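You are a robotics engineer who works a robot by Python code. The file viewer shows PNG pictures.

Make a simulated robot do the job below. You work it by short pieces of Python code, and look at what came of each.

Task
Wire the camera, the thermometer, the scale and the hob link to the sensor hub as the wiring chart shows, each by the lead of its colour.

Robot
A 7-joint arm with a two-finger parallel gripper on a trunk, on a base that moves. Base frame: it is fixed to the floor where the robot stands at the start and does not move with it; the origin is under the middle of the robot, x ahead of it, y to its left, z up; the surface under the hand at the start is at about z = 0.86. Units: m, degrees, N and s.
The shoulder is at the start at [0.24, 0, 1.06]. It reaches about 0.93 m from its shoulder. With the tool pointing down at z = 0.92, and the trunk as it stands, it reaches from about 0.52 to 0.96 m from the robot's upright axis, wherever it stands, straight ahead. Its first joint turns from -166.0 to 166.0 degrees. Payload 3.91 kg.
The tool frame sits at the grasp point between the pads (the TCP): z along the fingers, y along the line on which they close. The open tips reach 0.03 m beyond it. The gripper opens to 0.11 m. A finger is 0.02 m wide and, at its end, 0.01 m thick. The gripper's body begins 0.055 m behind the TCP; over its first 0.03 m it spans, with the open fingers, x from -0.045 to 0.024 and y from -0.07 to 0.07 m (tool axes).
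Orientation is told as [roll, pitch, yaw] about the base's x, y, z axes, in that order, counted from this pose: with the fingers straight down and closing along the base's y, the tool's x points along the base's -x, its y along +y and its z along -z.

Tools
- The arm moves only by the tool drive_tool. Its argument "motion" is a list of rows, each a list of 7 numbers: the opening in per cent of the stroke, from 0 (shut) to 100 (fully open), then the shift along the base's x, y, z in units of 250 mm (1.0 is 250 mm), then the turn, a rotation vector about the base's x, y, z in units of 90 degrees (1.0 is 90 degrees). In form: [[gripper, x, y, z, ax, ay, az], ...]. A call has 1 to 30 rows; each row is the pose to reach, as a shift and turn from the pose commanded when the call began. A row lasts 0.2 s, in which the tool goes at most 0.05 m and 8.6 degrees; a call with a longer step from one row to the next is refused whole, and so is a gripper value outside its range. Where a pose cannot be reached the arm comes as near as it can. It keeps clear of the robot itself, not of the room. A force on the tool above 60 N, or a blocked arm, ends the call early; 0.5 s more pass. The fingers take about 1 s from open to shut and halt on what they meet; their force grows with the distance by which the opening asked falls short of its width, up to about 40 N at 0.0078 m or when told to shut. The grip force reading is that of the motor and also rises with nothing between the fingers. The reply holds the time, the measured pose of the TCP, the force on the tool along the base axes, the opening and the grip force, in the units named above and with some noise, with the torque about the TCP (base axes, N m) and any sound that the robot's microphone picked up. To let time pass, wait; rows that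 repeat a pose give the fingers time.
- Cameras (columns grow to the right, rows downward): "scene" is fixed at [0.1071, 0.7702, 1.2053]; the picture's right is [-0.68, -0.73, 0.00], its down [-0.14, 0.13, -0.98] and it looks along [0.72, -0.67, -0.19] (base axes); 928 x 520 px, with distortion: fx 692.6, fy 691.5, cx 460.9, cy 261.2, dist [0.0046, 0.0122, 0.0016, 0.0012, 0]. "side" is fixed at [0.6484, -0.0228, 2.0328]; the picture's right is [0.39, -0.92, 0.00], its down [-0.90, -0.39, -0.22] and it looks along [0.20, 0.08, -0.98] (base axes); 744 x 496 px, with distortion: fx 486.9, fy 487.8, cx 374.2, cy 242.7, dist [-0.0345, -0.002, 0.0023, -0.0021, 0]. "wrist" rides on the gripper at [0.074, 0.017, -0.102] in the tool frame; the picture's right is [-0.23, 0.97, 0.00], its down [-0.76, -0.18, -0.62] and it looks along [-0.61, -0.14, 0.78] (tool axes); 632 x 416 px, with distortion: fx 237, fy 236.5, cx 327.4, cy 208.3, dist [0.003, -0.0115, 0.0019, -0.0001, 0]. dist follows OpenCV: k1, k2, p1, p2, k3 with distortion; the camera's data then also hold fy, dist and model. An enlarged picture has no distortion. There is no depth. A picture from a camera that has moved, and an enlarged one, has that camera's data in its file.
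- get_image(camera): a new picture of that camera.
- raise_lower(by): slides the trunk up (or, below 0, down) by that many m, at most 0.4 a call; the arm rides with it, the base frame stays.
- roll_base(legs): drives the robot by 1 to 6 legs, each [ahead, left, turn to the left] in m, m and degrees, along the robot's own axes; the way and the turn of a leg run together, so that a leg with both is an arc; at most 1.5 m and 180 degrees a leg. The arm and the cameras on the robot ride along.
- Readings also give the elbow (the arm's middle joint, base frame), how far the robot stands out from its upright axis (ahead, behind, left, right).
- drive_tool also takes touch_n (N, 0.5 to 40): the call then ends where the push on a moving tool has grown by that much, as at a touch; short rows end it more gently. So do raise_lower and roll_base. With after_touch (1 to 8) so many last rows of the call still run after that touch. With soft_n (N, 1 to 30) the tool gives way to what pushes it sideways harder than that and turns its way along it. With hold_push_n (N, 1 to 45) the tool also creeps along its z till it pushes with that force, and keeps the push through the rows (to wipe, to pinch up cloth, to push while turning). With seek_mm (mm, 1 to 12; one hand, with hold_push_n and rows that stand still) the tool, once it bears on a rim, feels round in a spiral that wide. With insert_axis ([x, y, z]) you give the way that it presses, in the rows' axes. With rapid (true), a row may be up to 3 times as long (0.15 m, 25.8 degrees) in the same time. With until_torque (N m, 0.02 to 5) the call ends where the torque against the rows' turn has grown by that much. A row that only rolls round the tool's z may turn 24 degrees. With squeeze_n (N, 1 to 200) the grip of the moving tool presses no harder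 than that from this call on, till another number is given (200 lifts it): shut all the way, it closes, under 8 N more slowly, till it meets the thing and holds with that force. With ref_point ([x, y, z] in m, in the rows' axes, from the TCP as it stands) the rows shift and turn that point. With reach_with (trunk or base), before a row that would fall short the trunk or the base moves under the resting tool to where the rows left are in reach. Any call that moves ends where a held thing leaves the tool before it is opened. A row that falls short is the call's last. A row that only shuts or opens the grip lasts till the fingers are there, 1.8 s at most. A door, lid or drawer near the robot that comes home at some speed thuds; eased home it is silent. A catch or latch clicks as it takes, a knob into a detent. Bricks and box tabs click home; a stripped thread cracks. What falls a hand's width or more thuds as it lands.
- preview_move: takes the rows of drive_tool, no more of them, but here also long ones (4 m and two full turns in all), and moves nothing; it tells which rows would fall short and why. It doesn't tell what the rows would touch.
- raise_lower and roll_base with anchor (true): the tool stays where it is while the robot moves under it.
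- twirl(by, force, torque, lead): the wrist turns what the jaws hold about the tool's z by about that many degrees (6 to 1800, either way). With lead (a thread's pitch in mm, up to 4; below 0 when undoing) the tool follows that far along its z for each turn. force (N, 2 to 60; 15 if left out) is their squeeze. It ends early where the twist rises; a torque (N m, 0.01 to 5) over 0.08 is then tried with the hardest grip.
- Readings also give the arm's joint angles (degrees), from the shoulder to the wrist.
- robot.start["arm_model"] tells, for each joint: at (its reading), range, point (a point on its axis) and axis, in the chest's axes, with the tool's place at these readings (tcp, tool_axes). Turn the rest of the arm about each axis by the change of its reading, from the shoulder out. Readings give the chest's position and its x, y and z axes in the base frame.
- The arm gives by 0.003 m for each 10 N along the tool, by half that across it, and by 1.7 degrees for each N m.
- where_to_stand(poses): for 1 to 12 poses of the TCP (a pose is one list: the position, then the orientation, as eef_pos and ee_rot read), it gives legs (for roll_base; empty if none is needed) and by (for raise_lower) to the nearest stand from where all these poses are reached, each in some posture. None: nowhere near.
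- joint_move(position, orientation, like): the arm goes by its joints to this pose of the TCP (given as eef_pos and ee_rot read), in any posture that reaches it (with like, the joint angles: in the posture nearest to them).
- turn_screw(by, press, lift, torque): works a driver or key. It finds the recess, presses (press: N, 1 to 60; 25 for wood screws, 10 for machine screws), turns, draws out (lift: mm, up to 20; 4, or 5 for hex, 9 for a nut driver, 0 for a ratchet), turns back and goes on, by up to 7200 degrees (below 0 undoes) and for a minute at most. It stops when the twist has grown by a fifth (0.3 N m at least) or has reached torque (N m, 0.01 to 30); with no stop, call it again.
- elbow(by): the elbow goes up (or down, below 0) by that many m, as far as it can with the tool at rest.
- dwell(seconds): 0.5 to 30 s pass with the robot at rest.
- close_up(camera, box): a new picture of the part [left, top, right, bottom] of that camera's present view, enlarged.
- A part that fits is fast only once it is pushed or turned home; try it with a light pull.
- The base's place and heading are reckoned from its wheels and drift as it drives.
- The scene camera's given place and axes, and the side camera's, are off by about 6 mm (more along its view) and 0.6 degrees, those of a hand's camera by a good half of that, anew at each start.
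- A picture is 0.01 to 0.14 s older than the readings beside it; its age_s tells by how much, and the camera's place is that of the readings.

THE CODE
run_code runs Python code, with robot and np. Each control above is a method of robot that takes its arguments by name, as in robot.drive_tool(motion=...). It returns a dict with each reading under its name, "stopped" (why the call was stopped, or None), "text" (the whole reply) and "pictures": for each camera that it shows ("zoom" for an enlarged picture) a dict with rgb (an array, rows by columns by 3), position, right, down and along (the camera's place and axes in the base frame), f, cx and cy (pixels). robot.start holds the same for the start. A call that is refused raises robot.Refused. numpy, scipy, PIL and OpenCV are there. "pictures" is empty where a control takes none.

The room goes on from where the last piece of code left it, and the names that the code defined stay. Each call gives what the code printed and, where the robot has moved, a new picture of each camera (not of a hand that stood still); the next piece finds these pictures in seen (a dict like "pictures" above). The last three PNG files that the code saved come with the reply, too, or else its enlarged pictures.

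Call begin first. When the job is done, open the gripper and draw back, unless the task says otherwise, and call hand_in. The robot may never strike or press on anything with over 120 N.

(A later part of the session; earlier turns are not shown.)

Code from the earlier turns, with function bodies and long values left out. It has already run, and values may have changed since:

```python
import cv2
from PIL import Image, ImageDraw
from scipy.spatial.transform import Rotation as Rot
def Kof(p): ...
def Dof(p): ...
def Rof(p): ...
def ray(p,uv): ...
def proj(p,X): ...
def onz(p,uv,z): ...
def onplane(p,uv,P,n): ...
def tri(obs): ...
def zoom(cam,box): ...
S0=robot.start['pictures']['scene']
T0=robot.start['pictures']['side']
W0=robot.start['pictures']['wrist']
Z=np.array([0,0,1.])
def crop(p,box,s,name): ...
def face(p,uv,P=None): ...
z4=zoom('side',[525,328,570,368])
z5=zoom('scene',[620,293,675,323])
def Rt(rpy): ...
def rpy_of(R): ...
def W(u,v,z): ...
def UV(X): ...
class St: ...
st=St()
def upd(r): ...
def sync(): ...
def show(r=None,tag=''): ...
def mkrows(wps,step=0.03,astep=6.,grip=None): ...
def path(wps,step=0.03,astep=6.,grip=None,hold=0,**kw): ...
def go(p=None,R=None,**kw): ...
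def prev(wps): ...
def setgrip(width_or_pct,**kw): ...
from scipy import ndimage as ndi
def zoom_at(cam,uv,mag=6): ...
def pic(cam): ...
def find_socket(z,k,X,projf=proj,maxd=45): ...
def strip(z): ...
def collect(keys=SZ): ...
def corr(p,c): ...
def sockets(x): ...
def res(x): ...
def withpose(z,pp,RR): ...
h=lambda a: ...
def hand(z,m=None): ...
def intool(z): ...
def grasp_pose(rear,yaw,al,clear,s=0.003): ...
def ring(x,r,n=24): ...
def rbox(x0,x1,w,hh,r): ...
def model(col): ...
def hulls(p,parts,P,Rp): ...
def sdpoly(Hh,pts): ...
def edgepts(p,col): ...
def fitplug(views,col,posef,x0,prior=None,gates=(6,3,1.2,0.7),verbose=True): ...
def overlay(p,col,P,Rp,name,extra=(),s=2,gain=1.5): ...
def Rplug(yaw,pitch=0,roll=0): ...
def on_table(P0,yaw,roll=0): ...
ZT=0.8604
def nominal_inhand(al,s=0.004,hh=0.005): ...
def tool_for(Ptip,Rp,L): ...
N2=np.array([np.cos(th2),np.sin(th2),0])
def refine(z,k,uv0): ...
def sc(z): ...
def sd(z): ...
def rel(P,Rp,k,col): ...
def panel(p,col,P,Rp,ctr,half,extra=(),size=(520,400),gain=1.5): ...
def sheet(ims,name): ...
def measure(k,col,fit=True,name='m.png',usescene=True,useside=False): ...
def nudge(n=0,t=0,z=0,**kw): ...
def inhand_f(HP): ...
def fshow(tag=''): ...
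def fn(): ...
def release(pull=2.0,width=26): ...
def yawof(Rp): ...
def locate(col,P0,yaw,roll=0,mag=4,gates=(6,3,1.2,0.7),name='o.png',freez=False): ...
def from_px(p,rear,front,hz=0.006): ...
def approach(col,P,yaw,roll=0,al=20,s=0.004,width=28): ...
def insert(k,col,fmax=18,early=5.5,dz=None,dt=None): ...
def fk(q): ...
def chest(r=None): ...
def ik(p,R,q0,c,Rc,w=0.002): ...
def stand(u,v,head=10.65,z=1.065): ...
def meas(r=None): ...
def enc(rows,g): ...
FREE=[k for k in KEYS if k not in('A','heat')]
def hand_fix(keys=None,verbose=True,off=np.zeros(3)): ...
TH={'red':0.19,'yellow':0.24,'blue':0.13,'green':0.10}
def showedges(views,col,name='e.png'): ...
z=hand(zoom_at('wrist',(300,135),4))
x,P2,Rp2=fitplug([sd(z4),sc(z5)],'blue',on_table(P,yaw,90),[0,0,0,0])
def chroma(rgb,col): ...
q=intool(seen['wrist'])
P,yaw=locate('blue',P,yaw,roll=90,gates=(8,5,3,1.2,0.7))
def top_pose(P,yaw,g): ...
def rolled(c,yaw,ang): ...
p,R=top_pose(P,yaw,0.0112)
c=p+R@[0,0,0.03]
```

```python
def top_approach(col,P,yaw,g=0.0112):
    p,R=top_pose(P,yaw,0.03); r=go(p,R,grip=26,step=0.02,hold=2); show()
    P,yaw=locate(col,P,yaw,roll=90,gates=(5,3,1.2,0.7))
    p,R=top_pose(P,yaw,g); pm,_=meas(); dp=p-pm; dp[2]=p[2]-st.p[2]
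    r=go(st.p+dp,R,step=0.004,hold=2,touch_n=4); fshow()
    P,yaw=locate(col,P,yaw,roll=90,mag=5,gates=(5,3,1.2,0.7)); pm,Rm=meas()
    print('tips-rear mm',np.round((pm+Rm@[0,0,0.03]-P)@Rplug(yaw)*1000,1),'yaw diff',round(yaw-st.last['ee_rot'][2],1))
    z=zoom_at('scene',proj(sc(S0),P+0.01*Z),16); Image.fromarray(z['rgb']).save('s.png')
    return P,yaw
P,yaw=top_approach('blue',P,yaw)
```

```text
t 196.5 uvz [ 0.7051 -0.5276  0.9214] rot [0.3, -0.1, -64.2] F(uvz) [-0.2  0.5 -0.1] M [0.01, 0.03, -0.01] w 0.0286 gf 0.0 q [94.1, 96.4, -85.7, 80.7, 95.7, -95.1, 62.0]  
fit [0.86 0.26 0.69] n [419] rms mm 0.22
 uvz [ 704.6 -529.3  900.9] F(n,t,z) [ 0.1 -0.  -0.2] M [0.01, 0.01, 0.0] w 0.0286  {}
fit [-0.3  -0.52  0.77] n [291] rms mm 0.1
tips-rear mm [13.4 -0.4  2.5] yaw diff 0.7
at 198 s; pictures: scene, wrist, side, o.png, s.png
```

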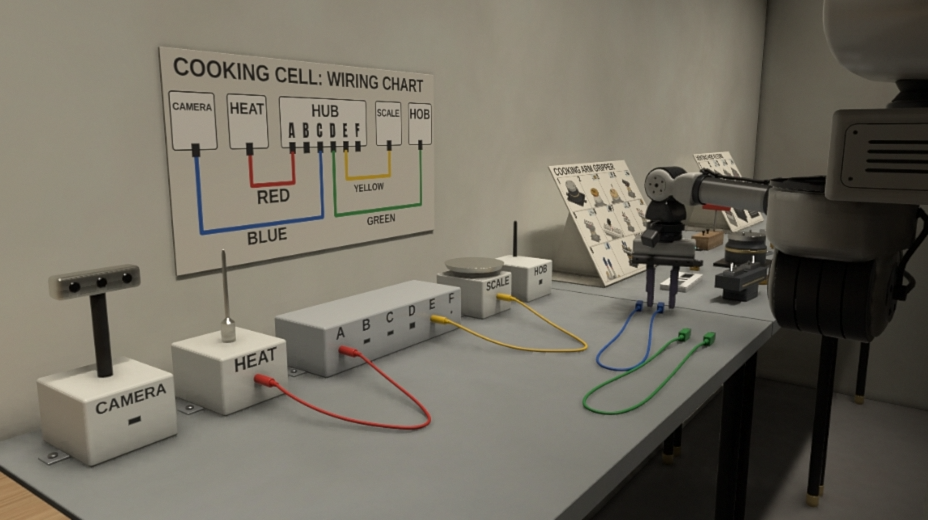

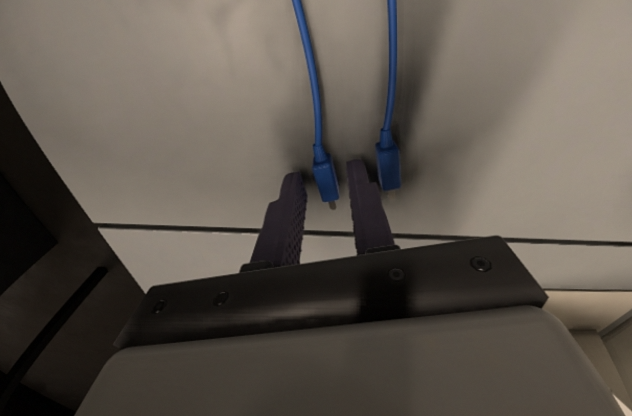

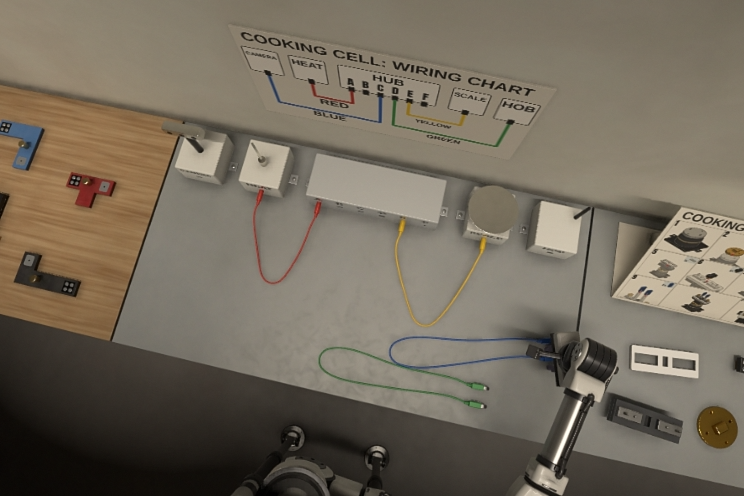

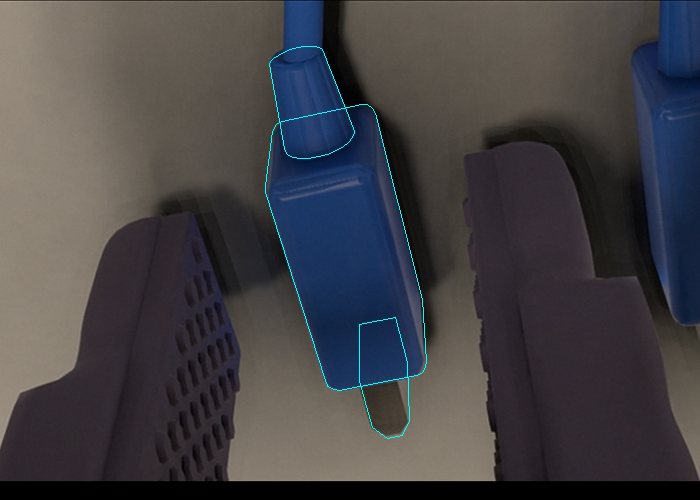

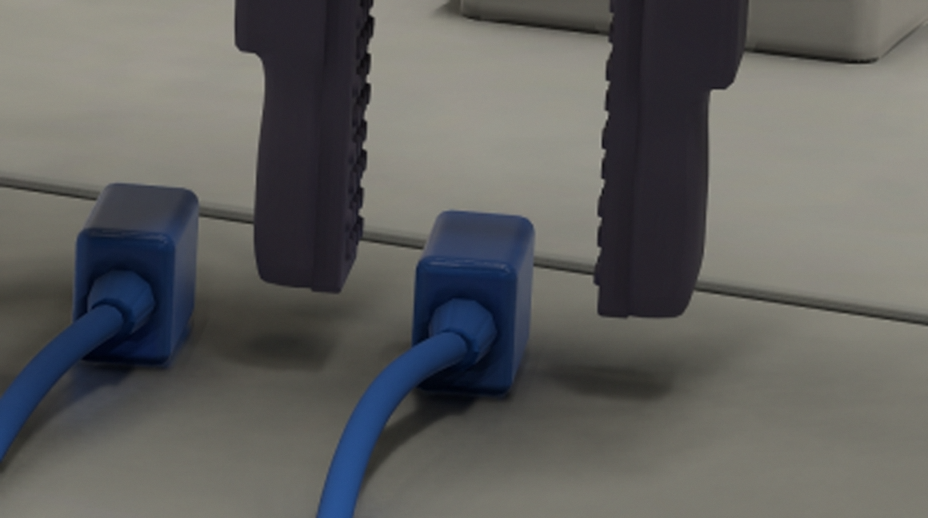

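```python
r=go(st.p+0.0013*Z+Rplug(yaw)@[0,0.0004,0],hold=2)
r=setgrip(0,squeeze_n=14); upd(robot.dwell(seconds=0.7)); show()
c0=st.p+st.R@[0,0,0.03]
r=go(st.p+0.012*Z,step=0.004); 
c=c0+0.016*Z+Rplug(yaw)@[0,-0.012,0]
wps=[rolled(c0+(c-c0)*min(1,0.7+a/150),yaw,a) for a in range(5,51,5)]
r=path(wps,step=0.02,astep=5,hold=2); show(); print(st.last['elbow'])
z=zoom_at('scene',proj(sc(S0),c),10); z=zoom_at('wrist',(327,182),5)
```

```text
t 201.3 uvz [ 0.7057 -0.5296  0.9033] rot [0.0, 0.3, -63.8] F(uvz) [ 0.4 -0.8 -0.5] M [-0.03, 0.0, 0.01] w 0.0112 gf 15.6 q [94.0, 94.7, -86.5, 80.6, 94.4, -94.4, 61.4]  
 t 205.3 uvz [ 0.6728 -0.5385  0.908 ] rot [49.8, 0.2, -63.0] F(uvz) [ 0.7 -1.1 -0.7] M [-0.05, 0.02, -0.02] w 0.0112 gf 15.5 q [114.7, 70.3, -70.8, 91.0, 105.3, -72.9, 43.7]  
[0.3071, -0.3287, 0.9377]
at 205 s; pictures: scene, wrist, side, 517_zoom.png, 518_zoom.png
```

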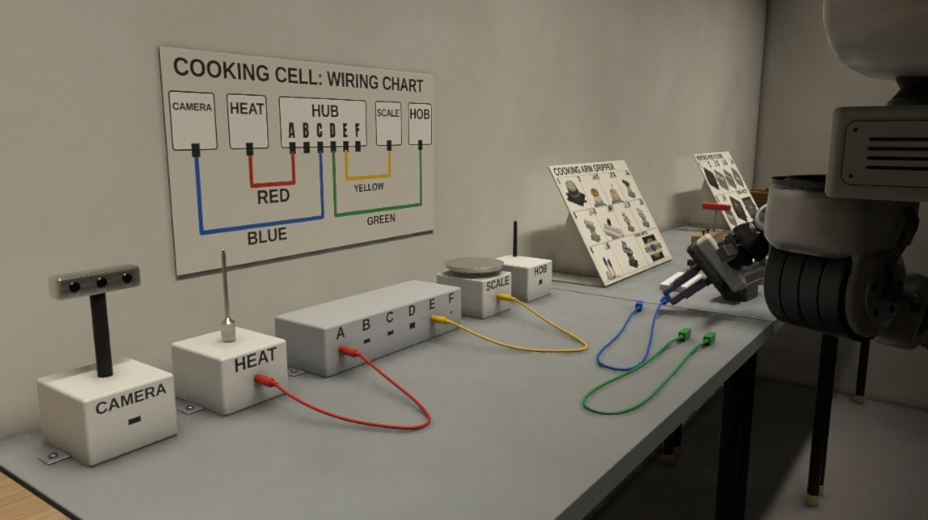

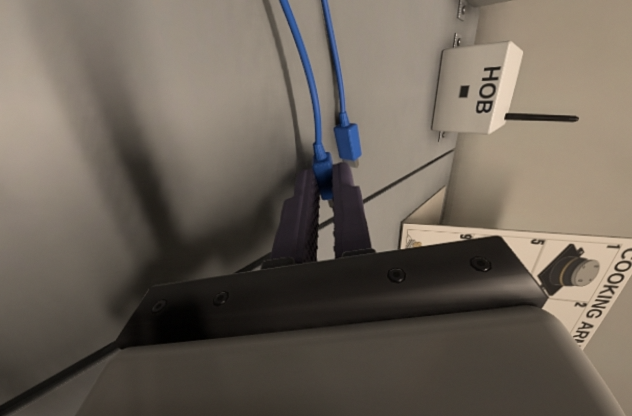

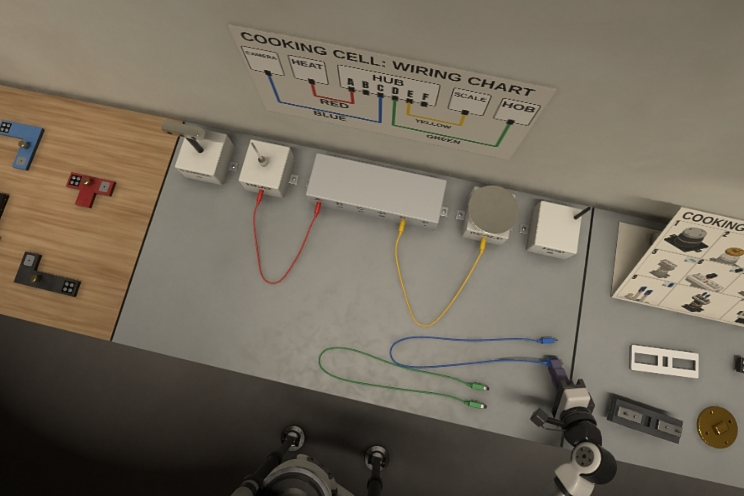

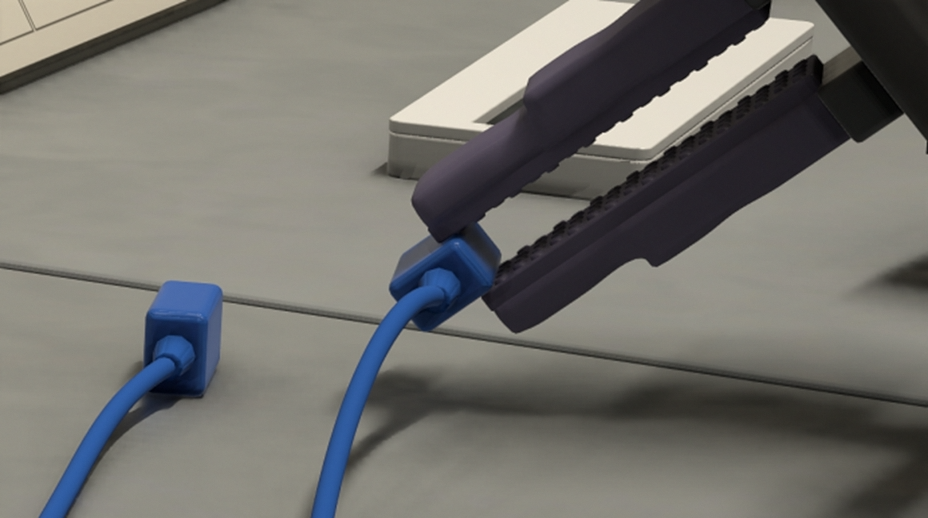

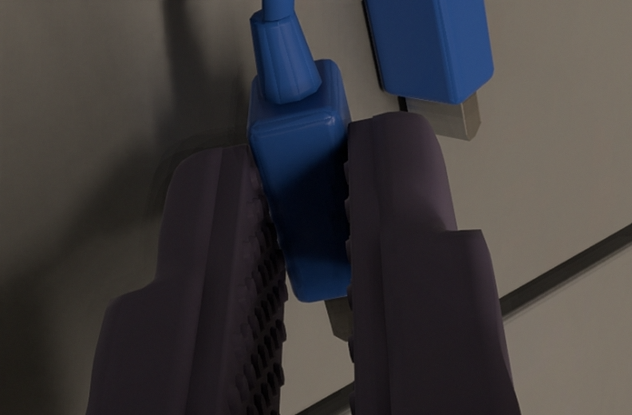

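```python
def lay_flat(yaw,sgn=1):
    side=Rplug(yaw)@[0,-sgn,0]
    r=go(st.p-0.008*Z,step=0.003,touch_n=2.5)
    if not r['stopped']: r=go(st.p-0.014*Z,step=0.0008,touch_n=2.0)
    fshow('touch'); pm,Rm=meas(); c=pm+Rm@[0,0,0.03]; print('tips above table',c[2]-ZT)
    z1=zoom_at('scene',proj(sc(S0),c),12)
    r=go(st.p+0.0012*Z,hold=1)
    r=setgrip(14.5); upd(robot.dwell(seconds=0.5)); fshow('open')
    z2=zoom_at('scene',proj(sc(S0),c),12)
    r=go(st.p+0.014*side+0.001*Z,step=0.0015,touch_n=6); fshow('aside')
    r=go(st.p+0.012*side+0.02*Z,step=0.005,hold=2)
    z3=zoom_at('scene',proj(sc(S0),c),12)
    sheet([Image.fromarray(z['rgb']).resize((620,346)) for z in(z1,z2,z3)],'s.png')
lay_flat(yaw)
```

```text
!! stopped: stopped in row 11: the force on the tool changed by as much as was asked; the commanded pose now lies on the row's line, as far along as the tool got
touch uvz [ 670.2 -539.5  892.5] F(n,t,z) [-0.1 -0.3  0.1] M [-0.01, -0.01, -0.01] w 0.0112 STOP {}
tips above table 0.012736387338754818
open uvz [ 671.2 -540.3  893.8] F(n,t,z) [-0.1  0.   0.5] M [-0.02, -0.02, 0.01] w 0.0163  {}
aside uvz [ 657.7 -543.2  895.3] F(n,t,z) [ 1.3  0.4 -0.3] M [-0.02, 0.03, 0.02] w 0.0164  {}
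at 215 s; pictures: scene, wrist, side, s.png
```

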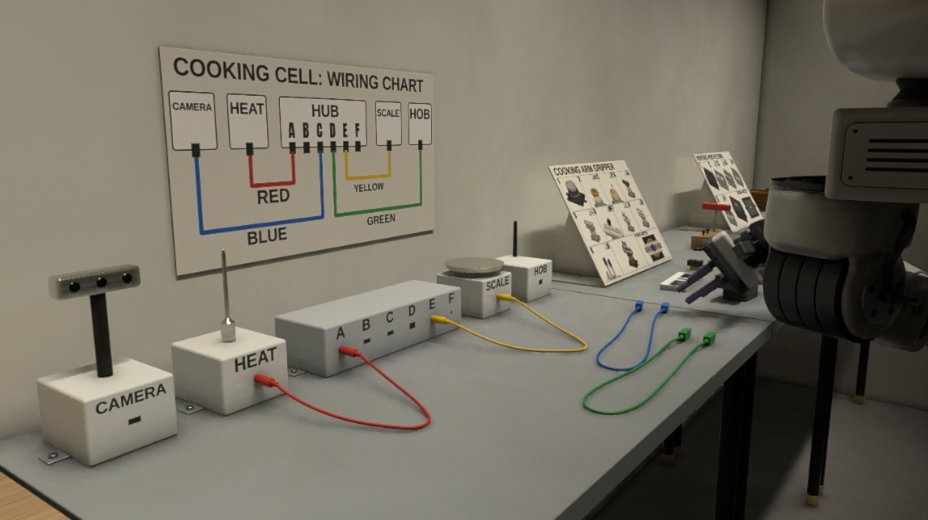

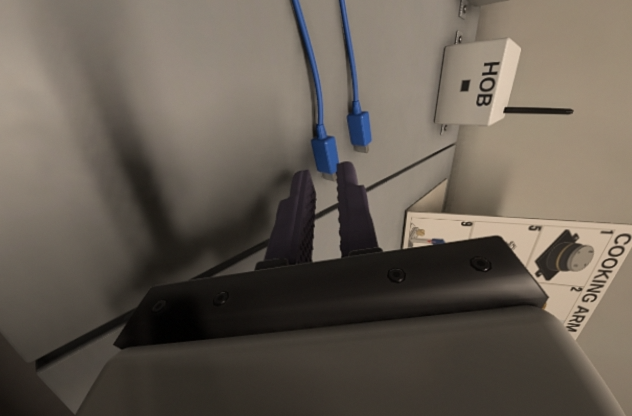

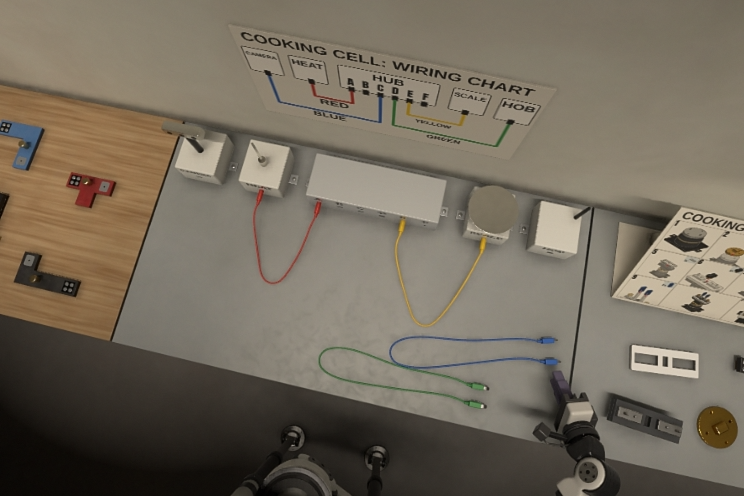

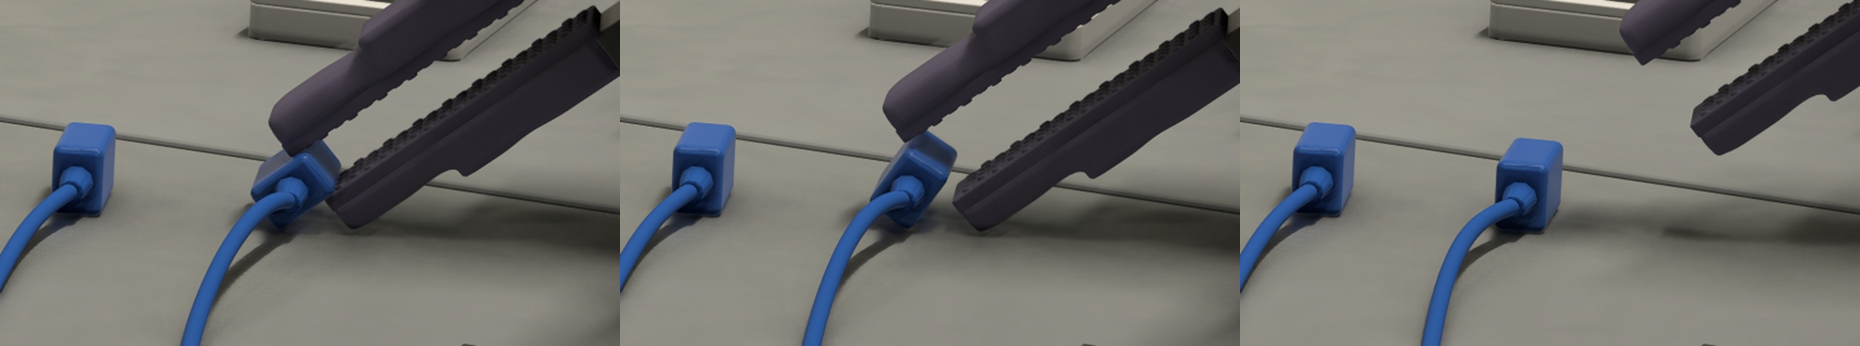

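```python
c=st.p+st.R@[0,0,0.03]
r=path([rolled(c+0.02*Z,yaw,50),rolled(c+0.03*Z+Rplug(yaw)@[0,0.025,0],yaw,0)],step=0.02,astep=6,grip=26,hold=2); show()
P,yaw=locate('blue',P+Rplug(yaw)@[0,-0.012,0],yaw,roll=90,gates=(8,5,3,1.2,0.7)); print(UV(P),yaw)
P,yaw=top_approach('blue',P,yaw,g=0.0118)
```

```text
t 217.0 uvz [ 0.6925 -0.5336  0.9555] rot [0.2, 0.1, -62.8] F(uvz) [ 0.  -0.8  0.4] M [-0.04, 0.02, -0.02] w 0.0282 gf 0.1 q [95.1, 97.9, -83.2, 80.0, 96.9, -97.9, 59.3]  
fit [ 4.74  1.17 -4.69] n [403] rms mm 0.2
[ 0.698  -0.5204  0.8684] -67.75705954888647
 t 217.9 uvz [ 0.6993 -0.5331  0.919 ] rot [0.1, 0.3, -67.4] F(uvz) [ 0.5 -0.4  0. ] M [-0.01, 0.05, 0.02] w 0.0282 gf 0.0 q [94.6, 95.0, -85.0, 80.5, 94.3, -95.7, 64.4]  
fit [0.41 0.85 0.43] n [399] rms mm 0.27
 uvz [ 698.2 -532.8  902.2] F(n,t,z) [-0.2 -0.1 -0.1] M [0.0, 0.01, -0.01] w 0.0282  {}
fit [ 1.56 -1.03 -0.79] n [306] rms mm 0.16
tips-rear mm [13.1 -0.8  3.8] yaw diff -0.7
at 220 s; pictures: scene, wrist, side, o.png, s.png
```

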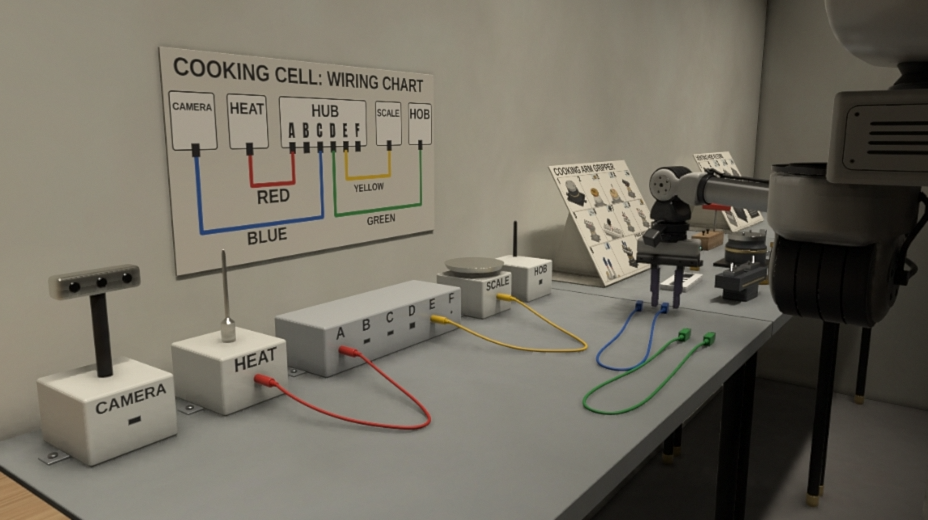

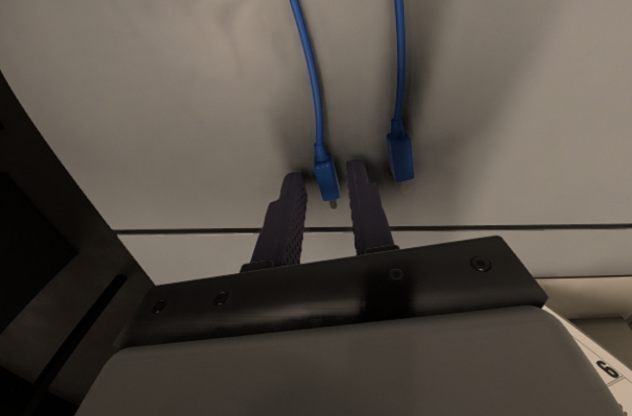

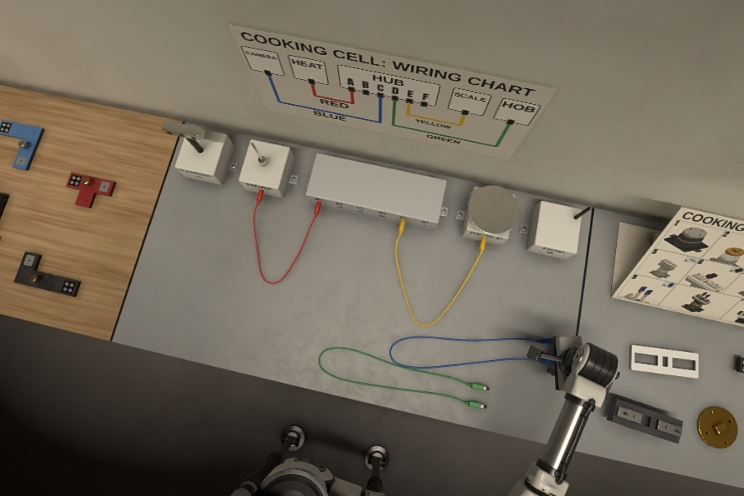

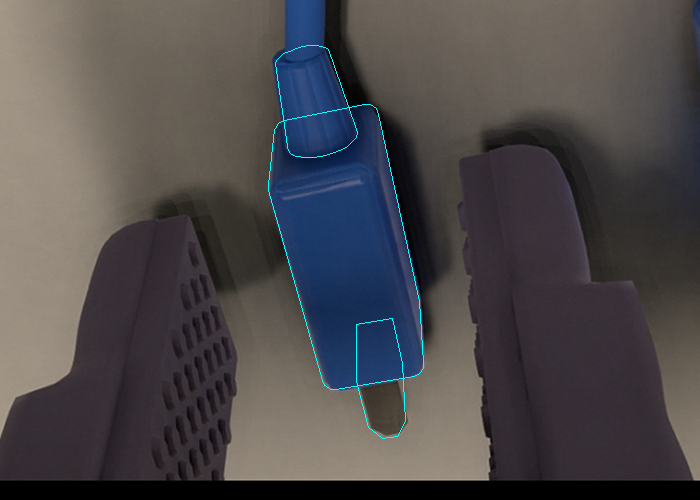

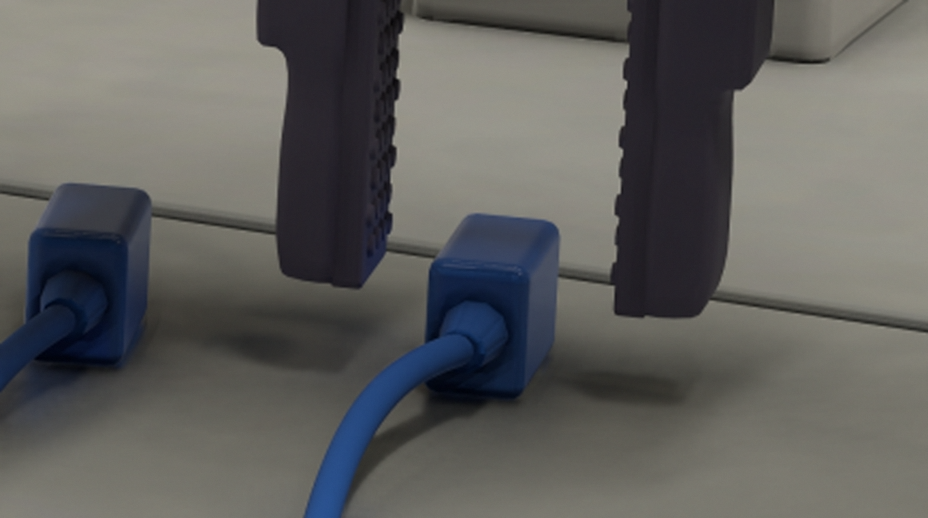

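```python
def grip_roll(yaw,sgn=1,ang=46,shift=(0,0),dy=0):
    r=go(st.p+Rplug(yaw)@[0,dy,0],hold=1)
    r=setgrip(0,squeeze_n=14); upd(robot.dwell(seconds=0.7)); show()
    c0=st.p+st.R@[0,0,0.03]
    r=go(st.p+0.012*Z,step=0.004)
    c=c0+0.014*Z+Rplug(yaw)@[shift[0],shift[1],0]
    if np.linalg.norm(shift)>0.015: go(rolled(c,yaw,0)[0],step=0.01); c0=c
    r=path([rolled(c0+(c-c0)*min(1,0.85+a/200),yaw,sgn*a) for a in np.linspace(ang/10,ang,10)],step=0.02,astep=5,hold=2); show(); print(st.last['elbow'])
def snap_s(c,mag=14): return Image.fromarray(zoom_at('scene',proj(sc(S0),c),mag)['rgb']).crop((150,60,780,460)).resize((473,300))
def lay_flat(yaw,sgn=1,ang=46):
    side=Rplug(yaw)@[0,-sgn,0]; ims=[]
    r=go(st.p-0.006*Z,step=0.003,touch_n=2.5)
    if not r['stopped']: r=go(st.p-0.014*Z,step=0.0008,touch_n=2.0)
    fshow('touch'); c=st.p+st.R@[0,0,0.03]; print('tips above table',c[2]-ZT); ims.append(snap_s(c))
    r=setgrip(12); upd(robot.dwell(seconds=0.5)); fshow('open'); w=st.last['width']; ims.append(snap_s(c))
    m=lambda a:-np.cos(np.radians(a))*side+np.sin(np.radians(a))*Z
    U0=c+w/2*m(ang)
    def pose(dx,dz,a): return rolled(U0+dx*side+dz*Z-w/2*m(a),yaw,sgn*a)
    r=path([pose(0.0075,0.0003,ang)],step=0.001,hold=1,touch_n=8); fshow('drag'); ims.append(snap_s(c))
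    r=path([pose(0.0125,-0.0028,ang-11)],step=0.001,astep=1.5,hold=1,touch_n=8); fshow('down'); ims.append(snap_s(c))
    sheet(ims,'s.png'); return c
grip_roll(yaw,1,46,(0,-0.005),dy=0.0008); c=lay_flat(yaw)
```

```text
t 222.6 uvz [ 0.6981 -0.5314  0.9023] rot [0.1, 0.2, -67.4] F(uvz) [ 0.1 -0.4  0.3] M [-0.01, 0.02, -0.02] w 0.011 gf 14.9 q [95.1, 92.4, -86.2, 81.8, 92.0, -94.1, 64.8]  
 t 226.1 uvz [ 0.6721 -0.5376  0.9066] rot [46.5, -0.2, -68.0] F(uvz) [ 0.5  0.1 -0.7] M [0.0, -0.01, 0.01] w 0.011 gf 15.3 q [115.8, 69.6, -72.3, 94.6, 98.7, -71.1, 50.9]  
[0.3009, -0.3283, 0.9496]
!! stopped: stopped in row 12: the force on the tool changed by as much as was asked; the commanded pose now lies on the row's line, as far along as the tool got
touch uvz [ 672.  -538.1  893.2] F(n,t,z) [ 0.2 -0.4  0.4] M [0.01, -0.03, -0.02] w 0.011 STOP {}
tips above table 0.012149362729187319
open uvz [ 671.9 -537.6  893.4] F(n,t,z) [0.  0.3 0.6] M [-0.02, 0.01, -0.01] w 0.0128  {}
drag uvz [ 664.7 -538.4  893.9] F(n,t,z) [-0.2 -0.2  0.4] M [-0.02, -0.01, 0.0] w 0.0128  {}
down uvz [ 664.8 -538.1  894.9] F(n,t,z) [-0.5 -0.2  0.4] M [-0.02, -0.02, 0.0] w 0.0128  {}
at 235 s; pictures: scene, wrist, side, s.png
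```

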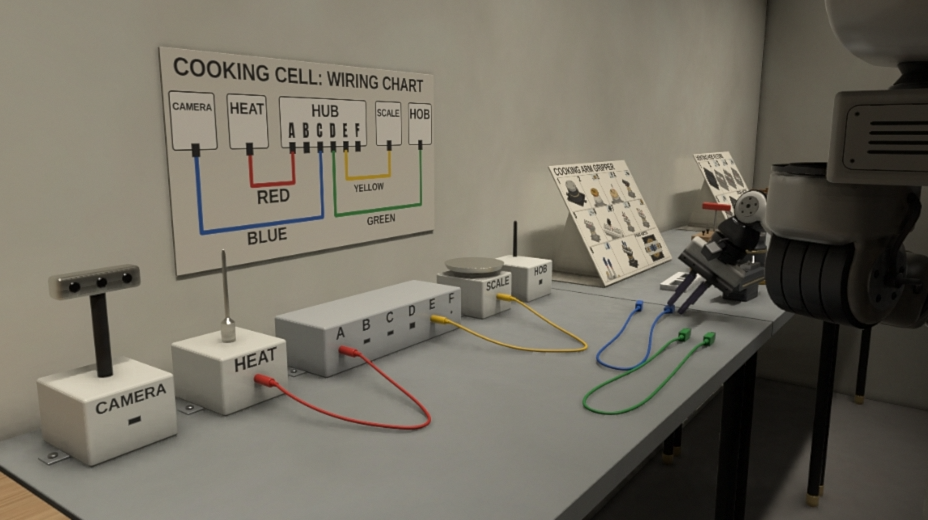

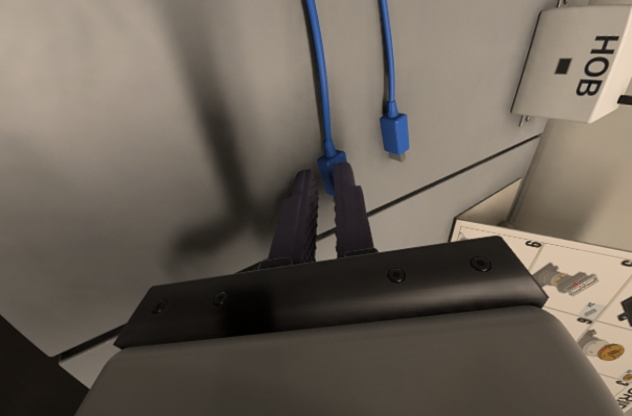

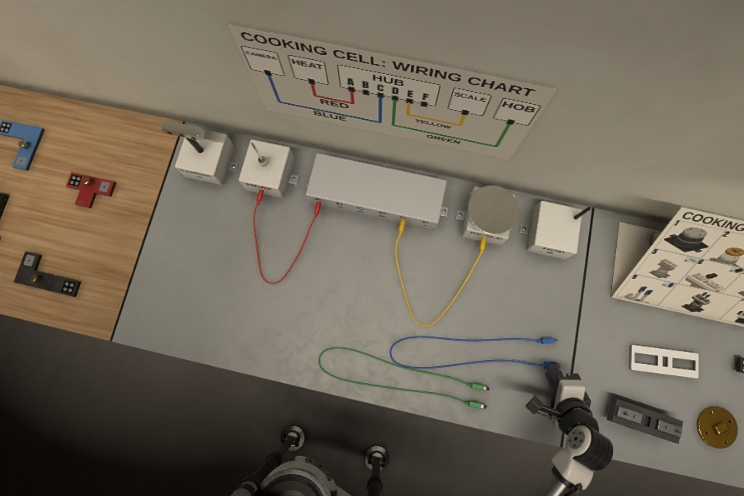

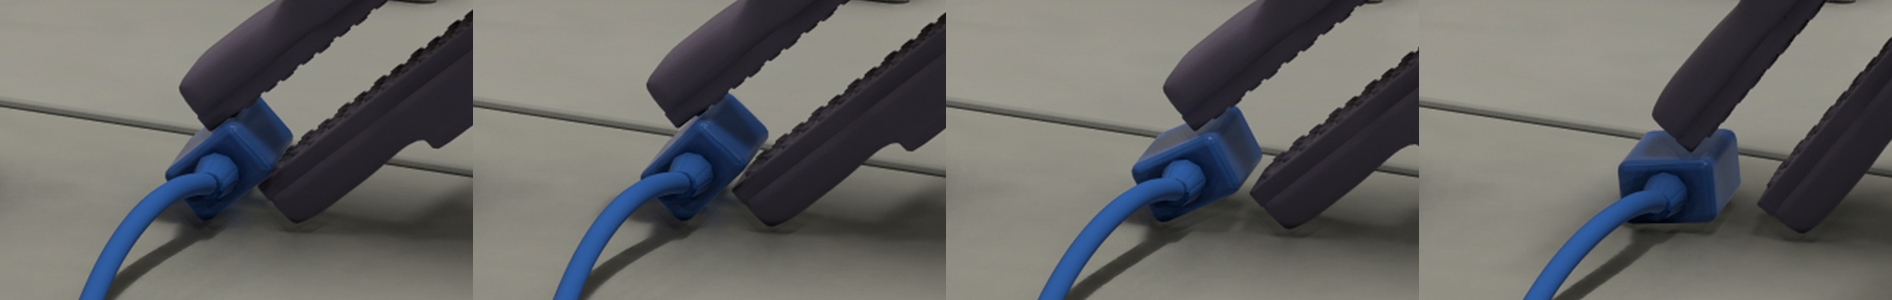

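```python
ims=[]
r=go(st.p+0.003*Z,step=0.001,hold=2); ims.append(snap_s(c))
r=go(st.p+0.012*Z,step=0.003,hold=2); upd(robot.dwell(seconds=3)); ims.append(snap_s(c)); sheet(ims,'s.png')
```

```text
at 241 s; pictures: scene, wrist, side, s.png
```

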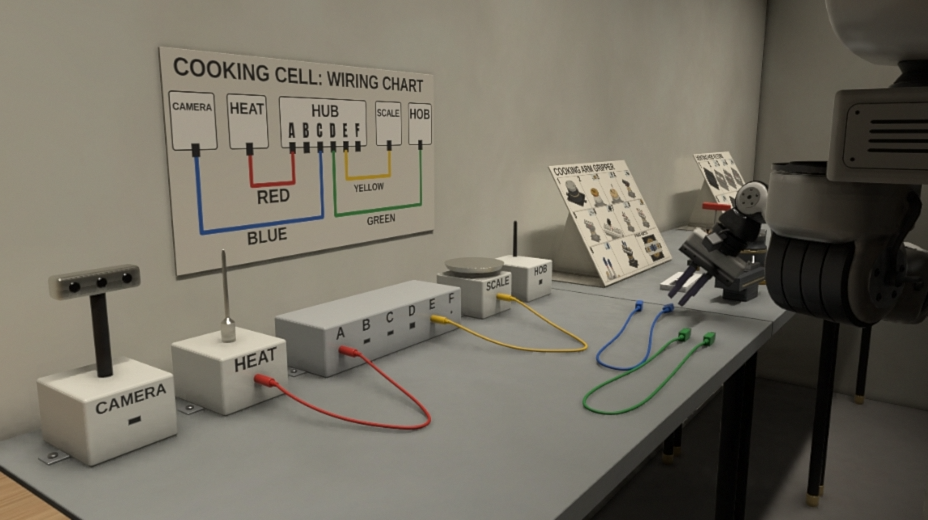

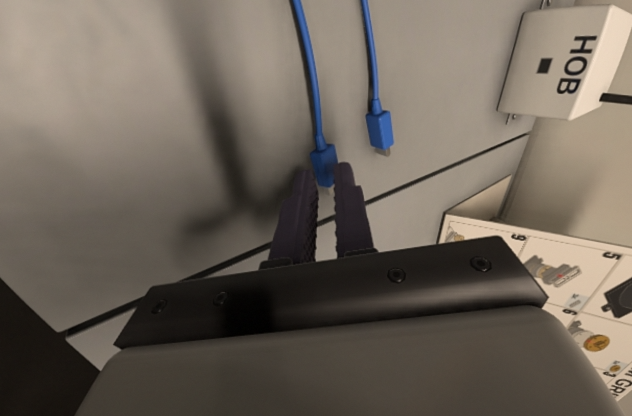

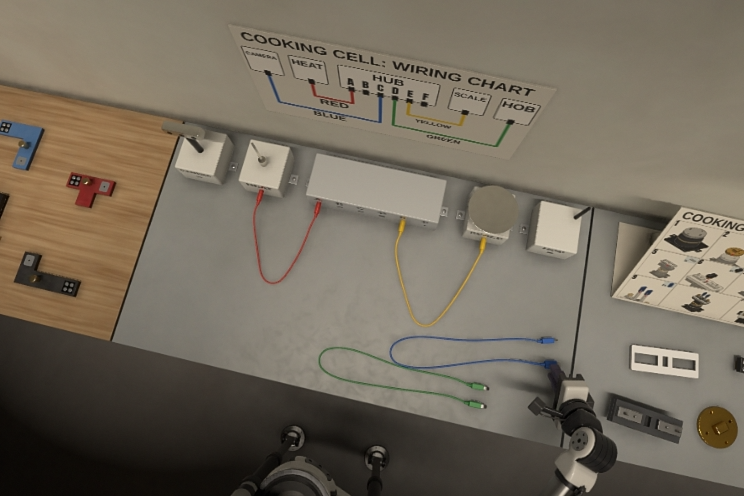

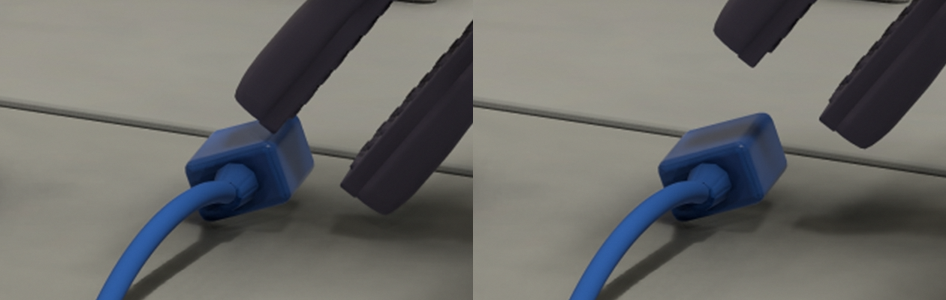

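```python
def tilted(P0,yaw,roll):
    def f(x):
        ro=roll+x[3]; hz=0.006*abs(np.cos(np.radians(ro)))+0.008*abs(np.sin(np.radians(ro)))
        return np.array([P0[0]+x[0]/1000,P0[1]+x[1]/1000,ZT+hz]),Rplug(yaw+x[2],0,ro)
    return f
def locate2(col,P0,yaw,roll,mag=4,gates=(6,3,1.2,0.7),name='o.png'):
    c=np.array([P0[0],P0[1],ZT+0.008])+0.014*Rplug(yaw)[:,0]
    z=hand(zoom_at('wrist',proj(hand(W0),c),mag))
    x,P,Rp=fitplug([z],col,tilted(P0,yaw,roll),[0,0,0,0],gates=gates)
    panel(z,col,P,Rp,P+0.014*Rp[:,0],0.04,size=(700,500)).save(name)
    return P,yaw+x[2],roll+x[3]
def grasp2(P,yaw,roll,al,hh,s=0.003):
    "fingers' rear corner line hh above the plug's axis (in the plug's frame), s ahead of its rear"
    Rp=Rplug(yaw,0,roll); R=Rp@Rt([0,-al,0]); return P+Rp@[s,0,hh]-R@[0.01,0,0.03],R
Pg=P+Rplug(yaw)@[0,-0.012,0]
p,R=grasp2(Pg,yaw,-18,20,0.028)
prev([(st.p+0.03*Z,st.R),(p,R)])
r=path([(st.p+0.03*Z,st.R),(p+0.01*Z,R),(p,R)],step=0.02,grip=26,hold=2); show(); print(st.last['elbow'])
P,yaw,ro=locate2('blue',Pg,yaw,-20,gates=(8,5,3,1.2,0.7)); print(UV(P),yaw,ro); snap_s(P).save('s.png')
```

```text
every row is in reach
 t 243.7 uvz [ 0.7044 -0.5195  0.9242] rot [-19.3, -19.0, -61.6] F(uvz) [-0.3  0.4 -0.2] M [0.0, 0.0, -0.03] w 0.0291 gf 0.0 q [89.8, 100.6, -94.0, 91.3, 77.2, -99.3, 75.2]  
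[0.4592, -0.3306, 1.1279]
fit [ 4.71  2.82 -1.07  5.13] n [467] rms mm 0.28
[ 0.6933 -0.5213  0.8683] -69.18841678486673 -14.871344865762335
at 244 s; pictures: scene, wrist, side, o.png, s.png
```

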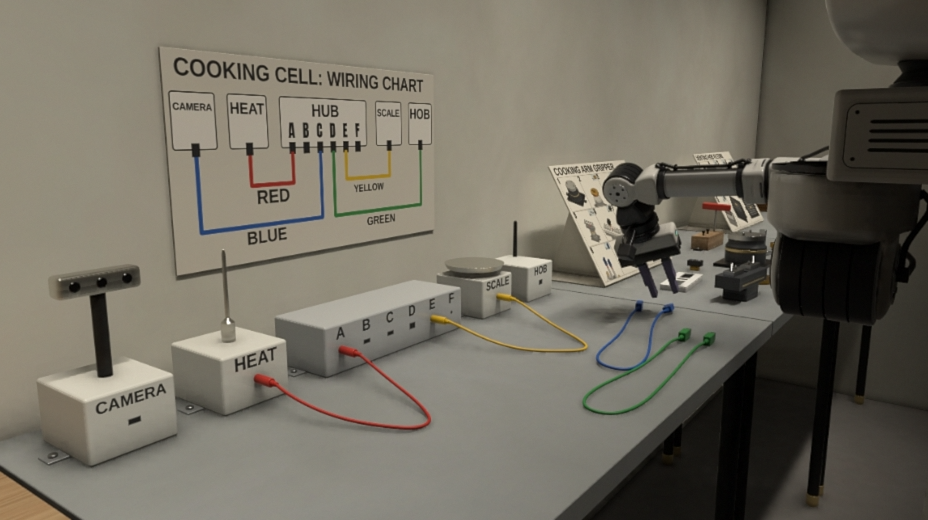

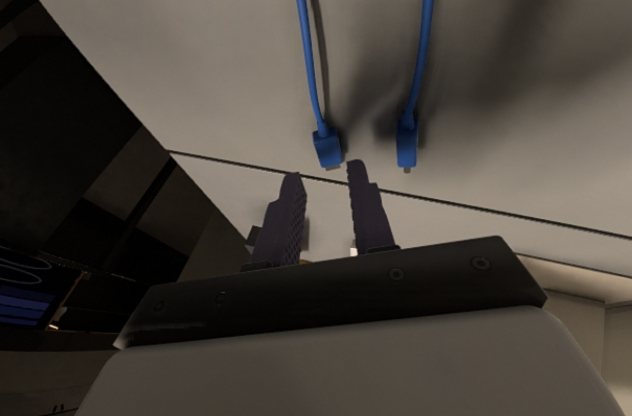

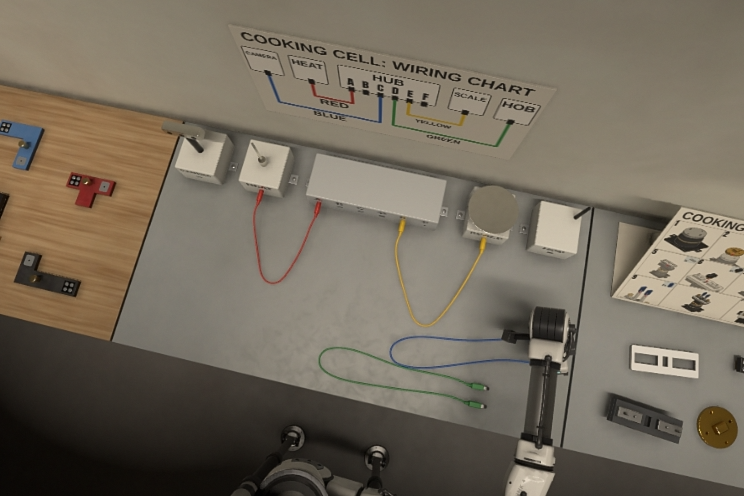

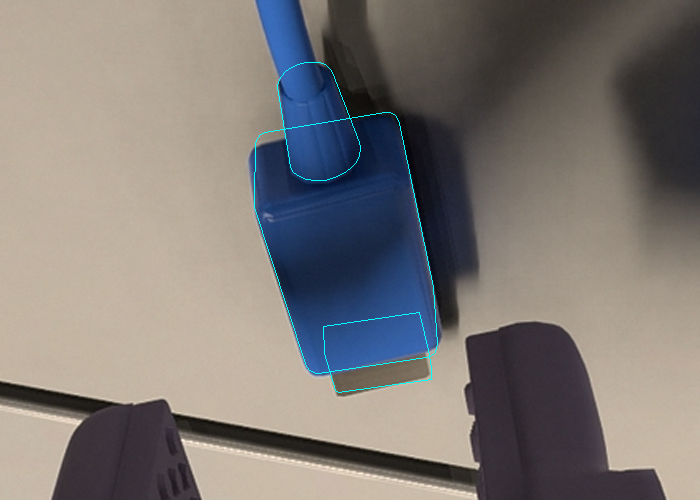

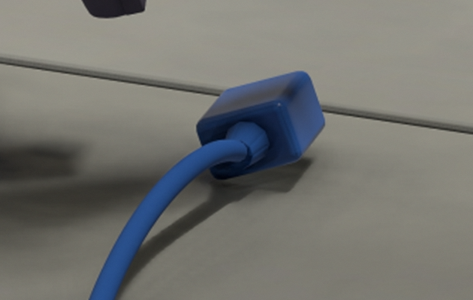

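```python
TH['blue']=0.18
P,yaw,ro=locate2('blue',P,yaw,-19,gates=(3,1.2,0.7)); print(UV(P),yaw,ro)
ro=-19
p,R=grasp2(P,yaw,ro,20,0.008); pm,_=meas()
r=go(st.p+(p-pm),R,step=0.005,grip=23,hold=3,touch_n=4); fshow()
P,yaw,ro_=locate2('blue',P,yaw,ro,mag=5,gates=(3,1.2,0.7)); pm,Rm=meas(); print(UV(P),yaw,ro_,'corner in plug frame',(pm+Rm@[0.01,0,0.03]-P)@Rplug(yaw,0,ro)*1000)
snap_s(P).save('s.png')
```

```text
fit [-0.07  0.82 -0.62 -0.82] n [419] rms mm 0.25
[ 0.6934 -0.5205  0.8688] -69.81253675622256 -19.818984596118757
 uvz [ 702.9 -519.3  907.3] F(n,t,z) [-0.2 -0.2  0.1] M [-0.03, 0.0, 0.0] w 0.025  {}
fit [ 0.41 -2.43  1.    4.35] n [266] rms mm 0.26
[ 0.6933 -0.523   0.8682] -68.81446847109264 -14.645673908157011 corner in plug frame [ 0.4932 -0.2767  9.6879]
at 245 s; pictures: scene, wrist, side, o.png, s.png
```

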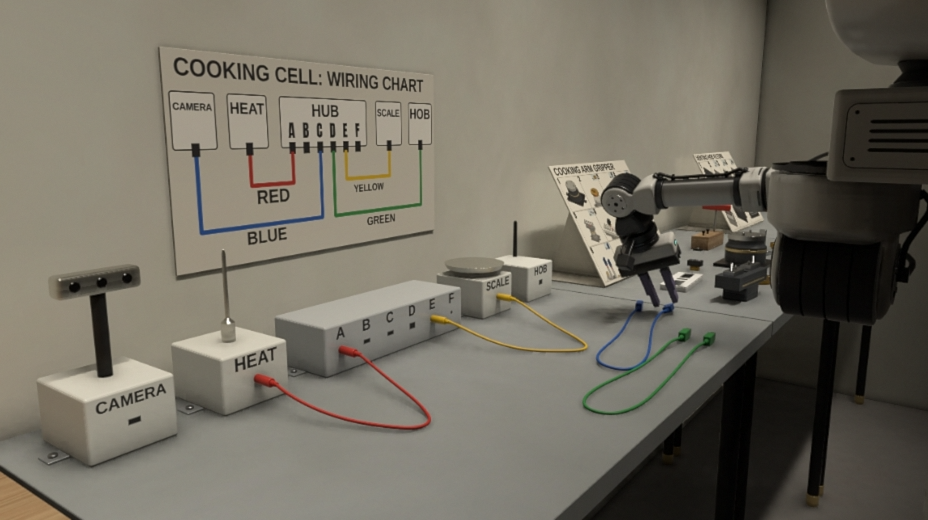

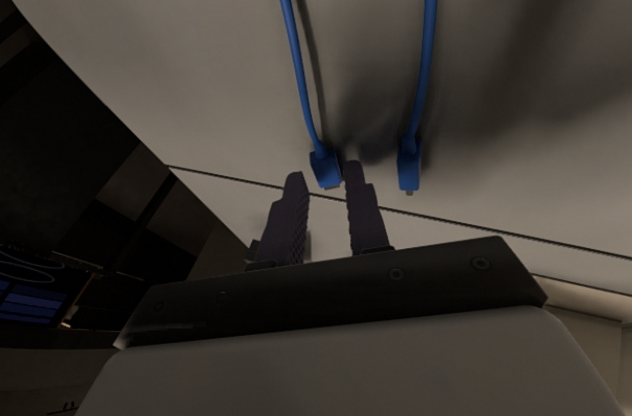

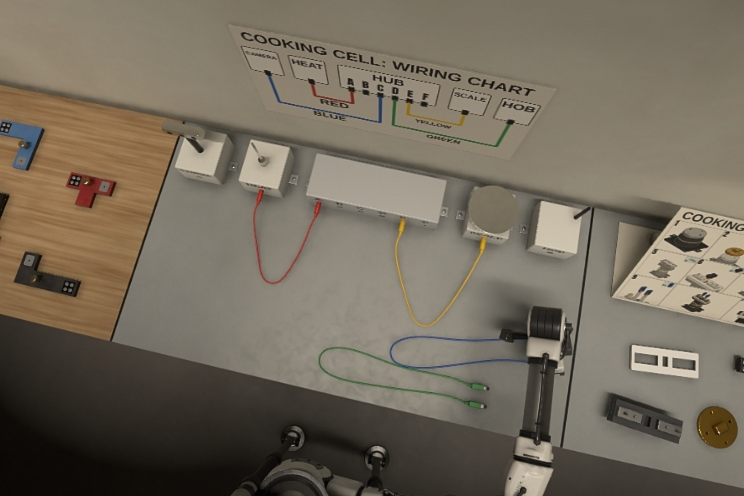

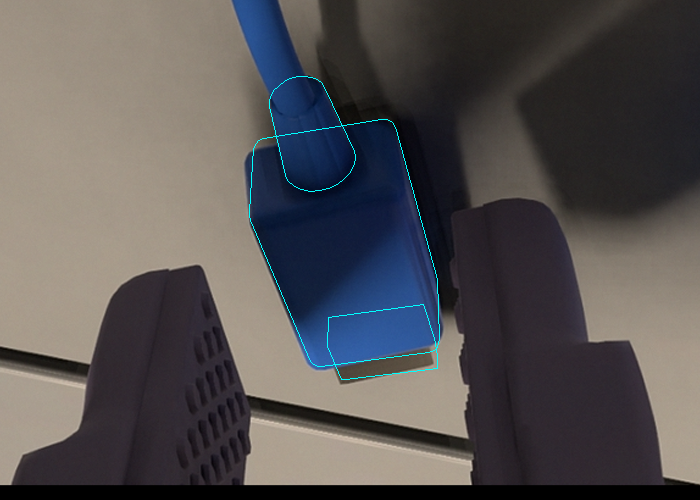

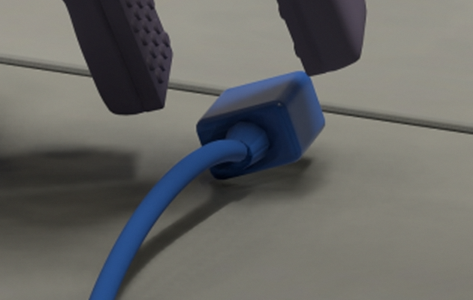

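```python
Rp=Rplug(yaw,0,ro)
r=go(st.p+Rp@[0.002,0,-0.005],step=0.002,touch_n=2.5)
if not r['stopped']: r=go(st.p+Rp@[0,0,-0.012],step=0.0008,touch_n=2.0)
fshow('touch'); ims=[snap_s(P)]
r=go(st.p+Rp@[0,0,0.0004],hold=1)
r=setgrip(0,squeeze_n=14); upd(robot.dwell(seconds=0.7)); fshow(); ims.append(snap_s(P))
r=go(st.p+0.008*Z,step=0.003,hold=1); fshow(); ims.append(snap_s(P)); sheet(ims,'s.png')
z=zoom_at('wrist',(327,182),5); Image.fromarray(z['rgb']).point(lambda v:min(255,int(v*1.6))).save('o.png')
```

```text
!! stopped: stopped in row 9: the force on the tool changed by as much as was asked; the commanded pose now lies on the row's line, as far along as the tool got
touch uvz [ 697.3 -521.5  896.4] F(n,t,z) [-0.1 -0.3  0.4] M [-0.01, -0.01, 0.0] w 0.025 STOP {}
 uvz [ 699.3 -522.3  897. ] F(n,t,z) [-0.   0.1  0.1] M [-0.02, 0.0, 0.03] w 0.0164  {}
 uvz [ 699.1 -521.6  906. ] F(n,t,z) [ 0.9 -0.1  0. ] M [0.01, 0.05, 0.02] w 0.0164  {}
at 252 s; pictures: scene, wrist, side, s.png, o.png
```

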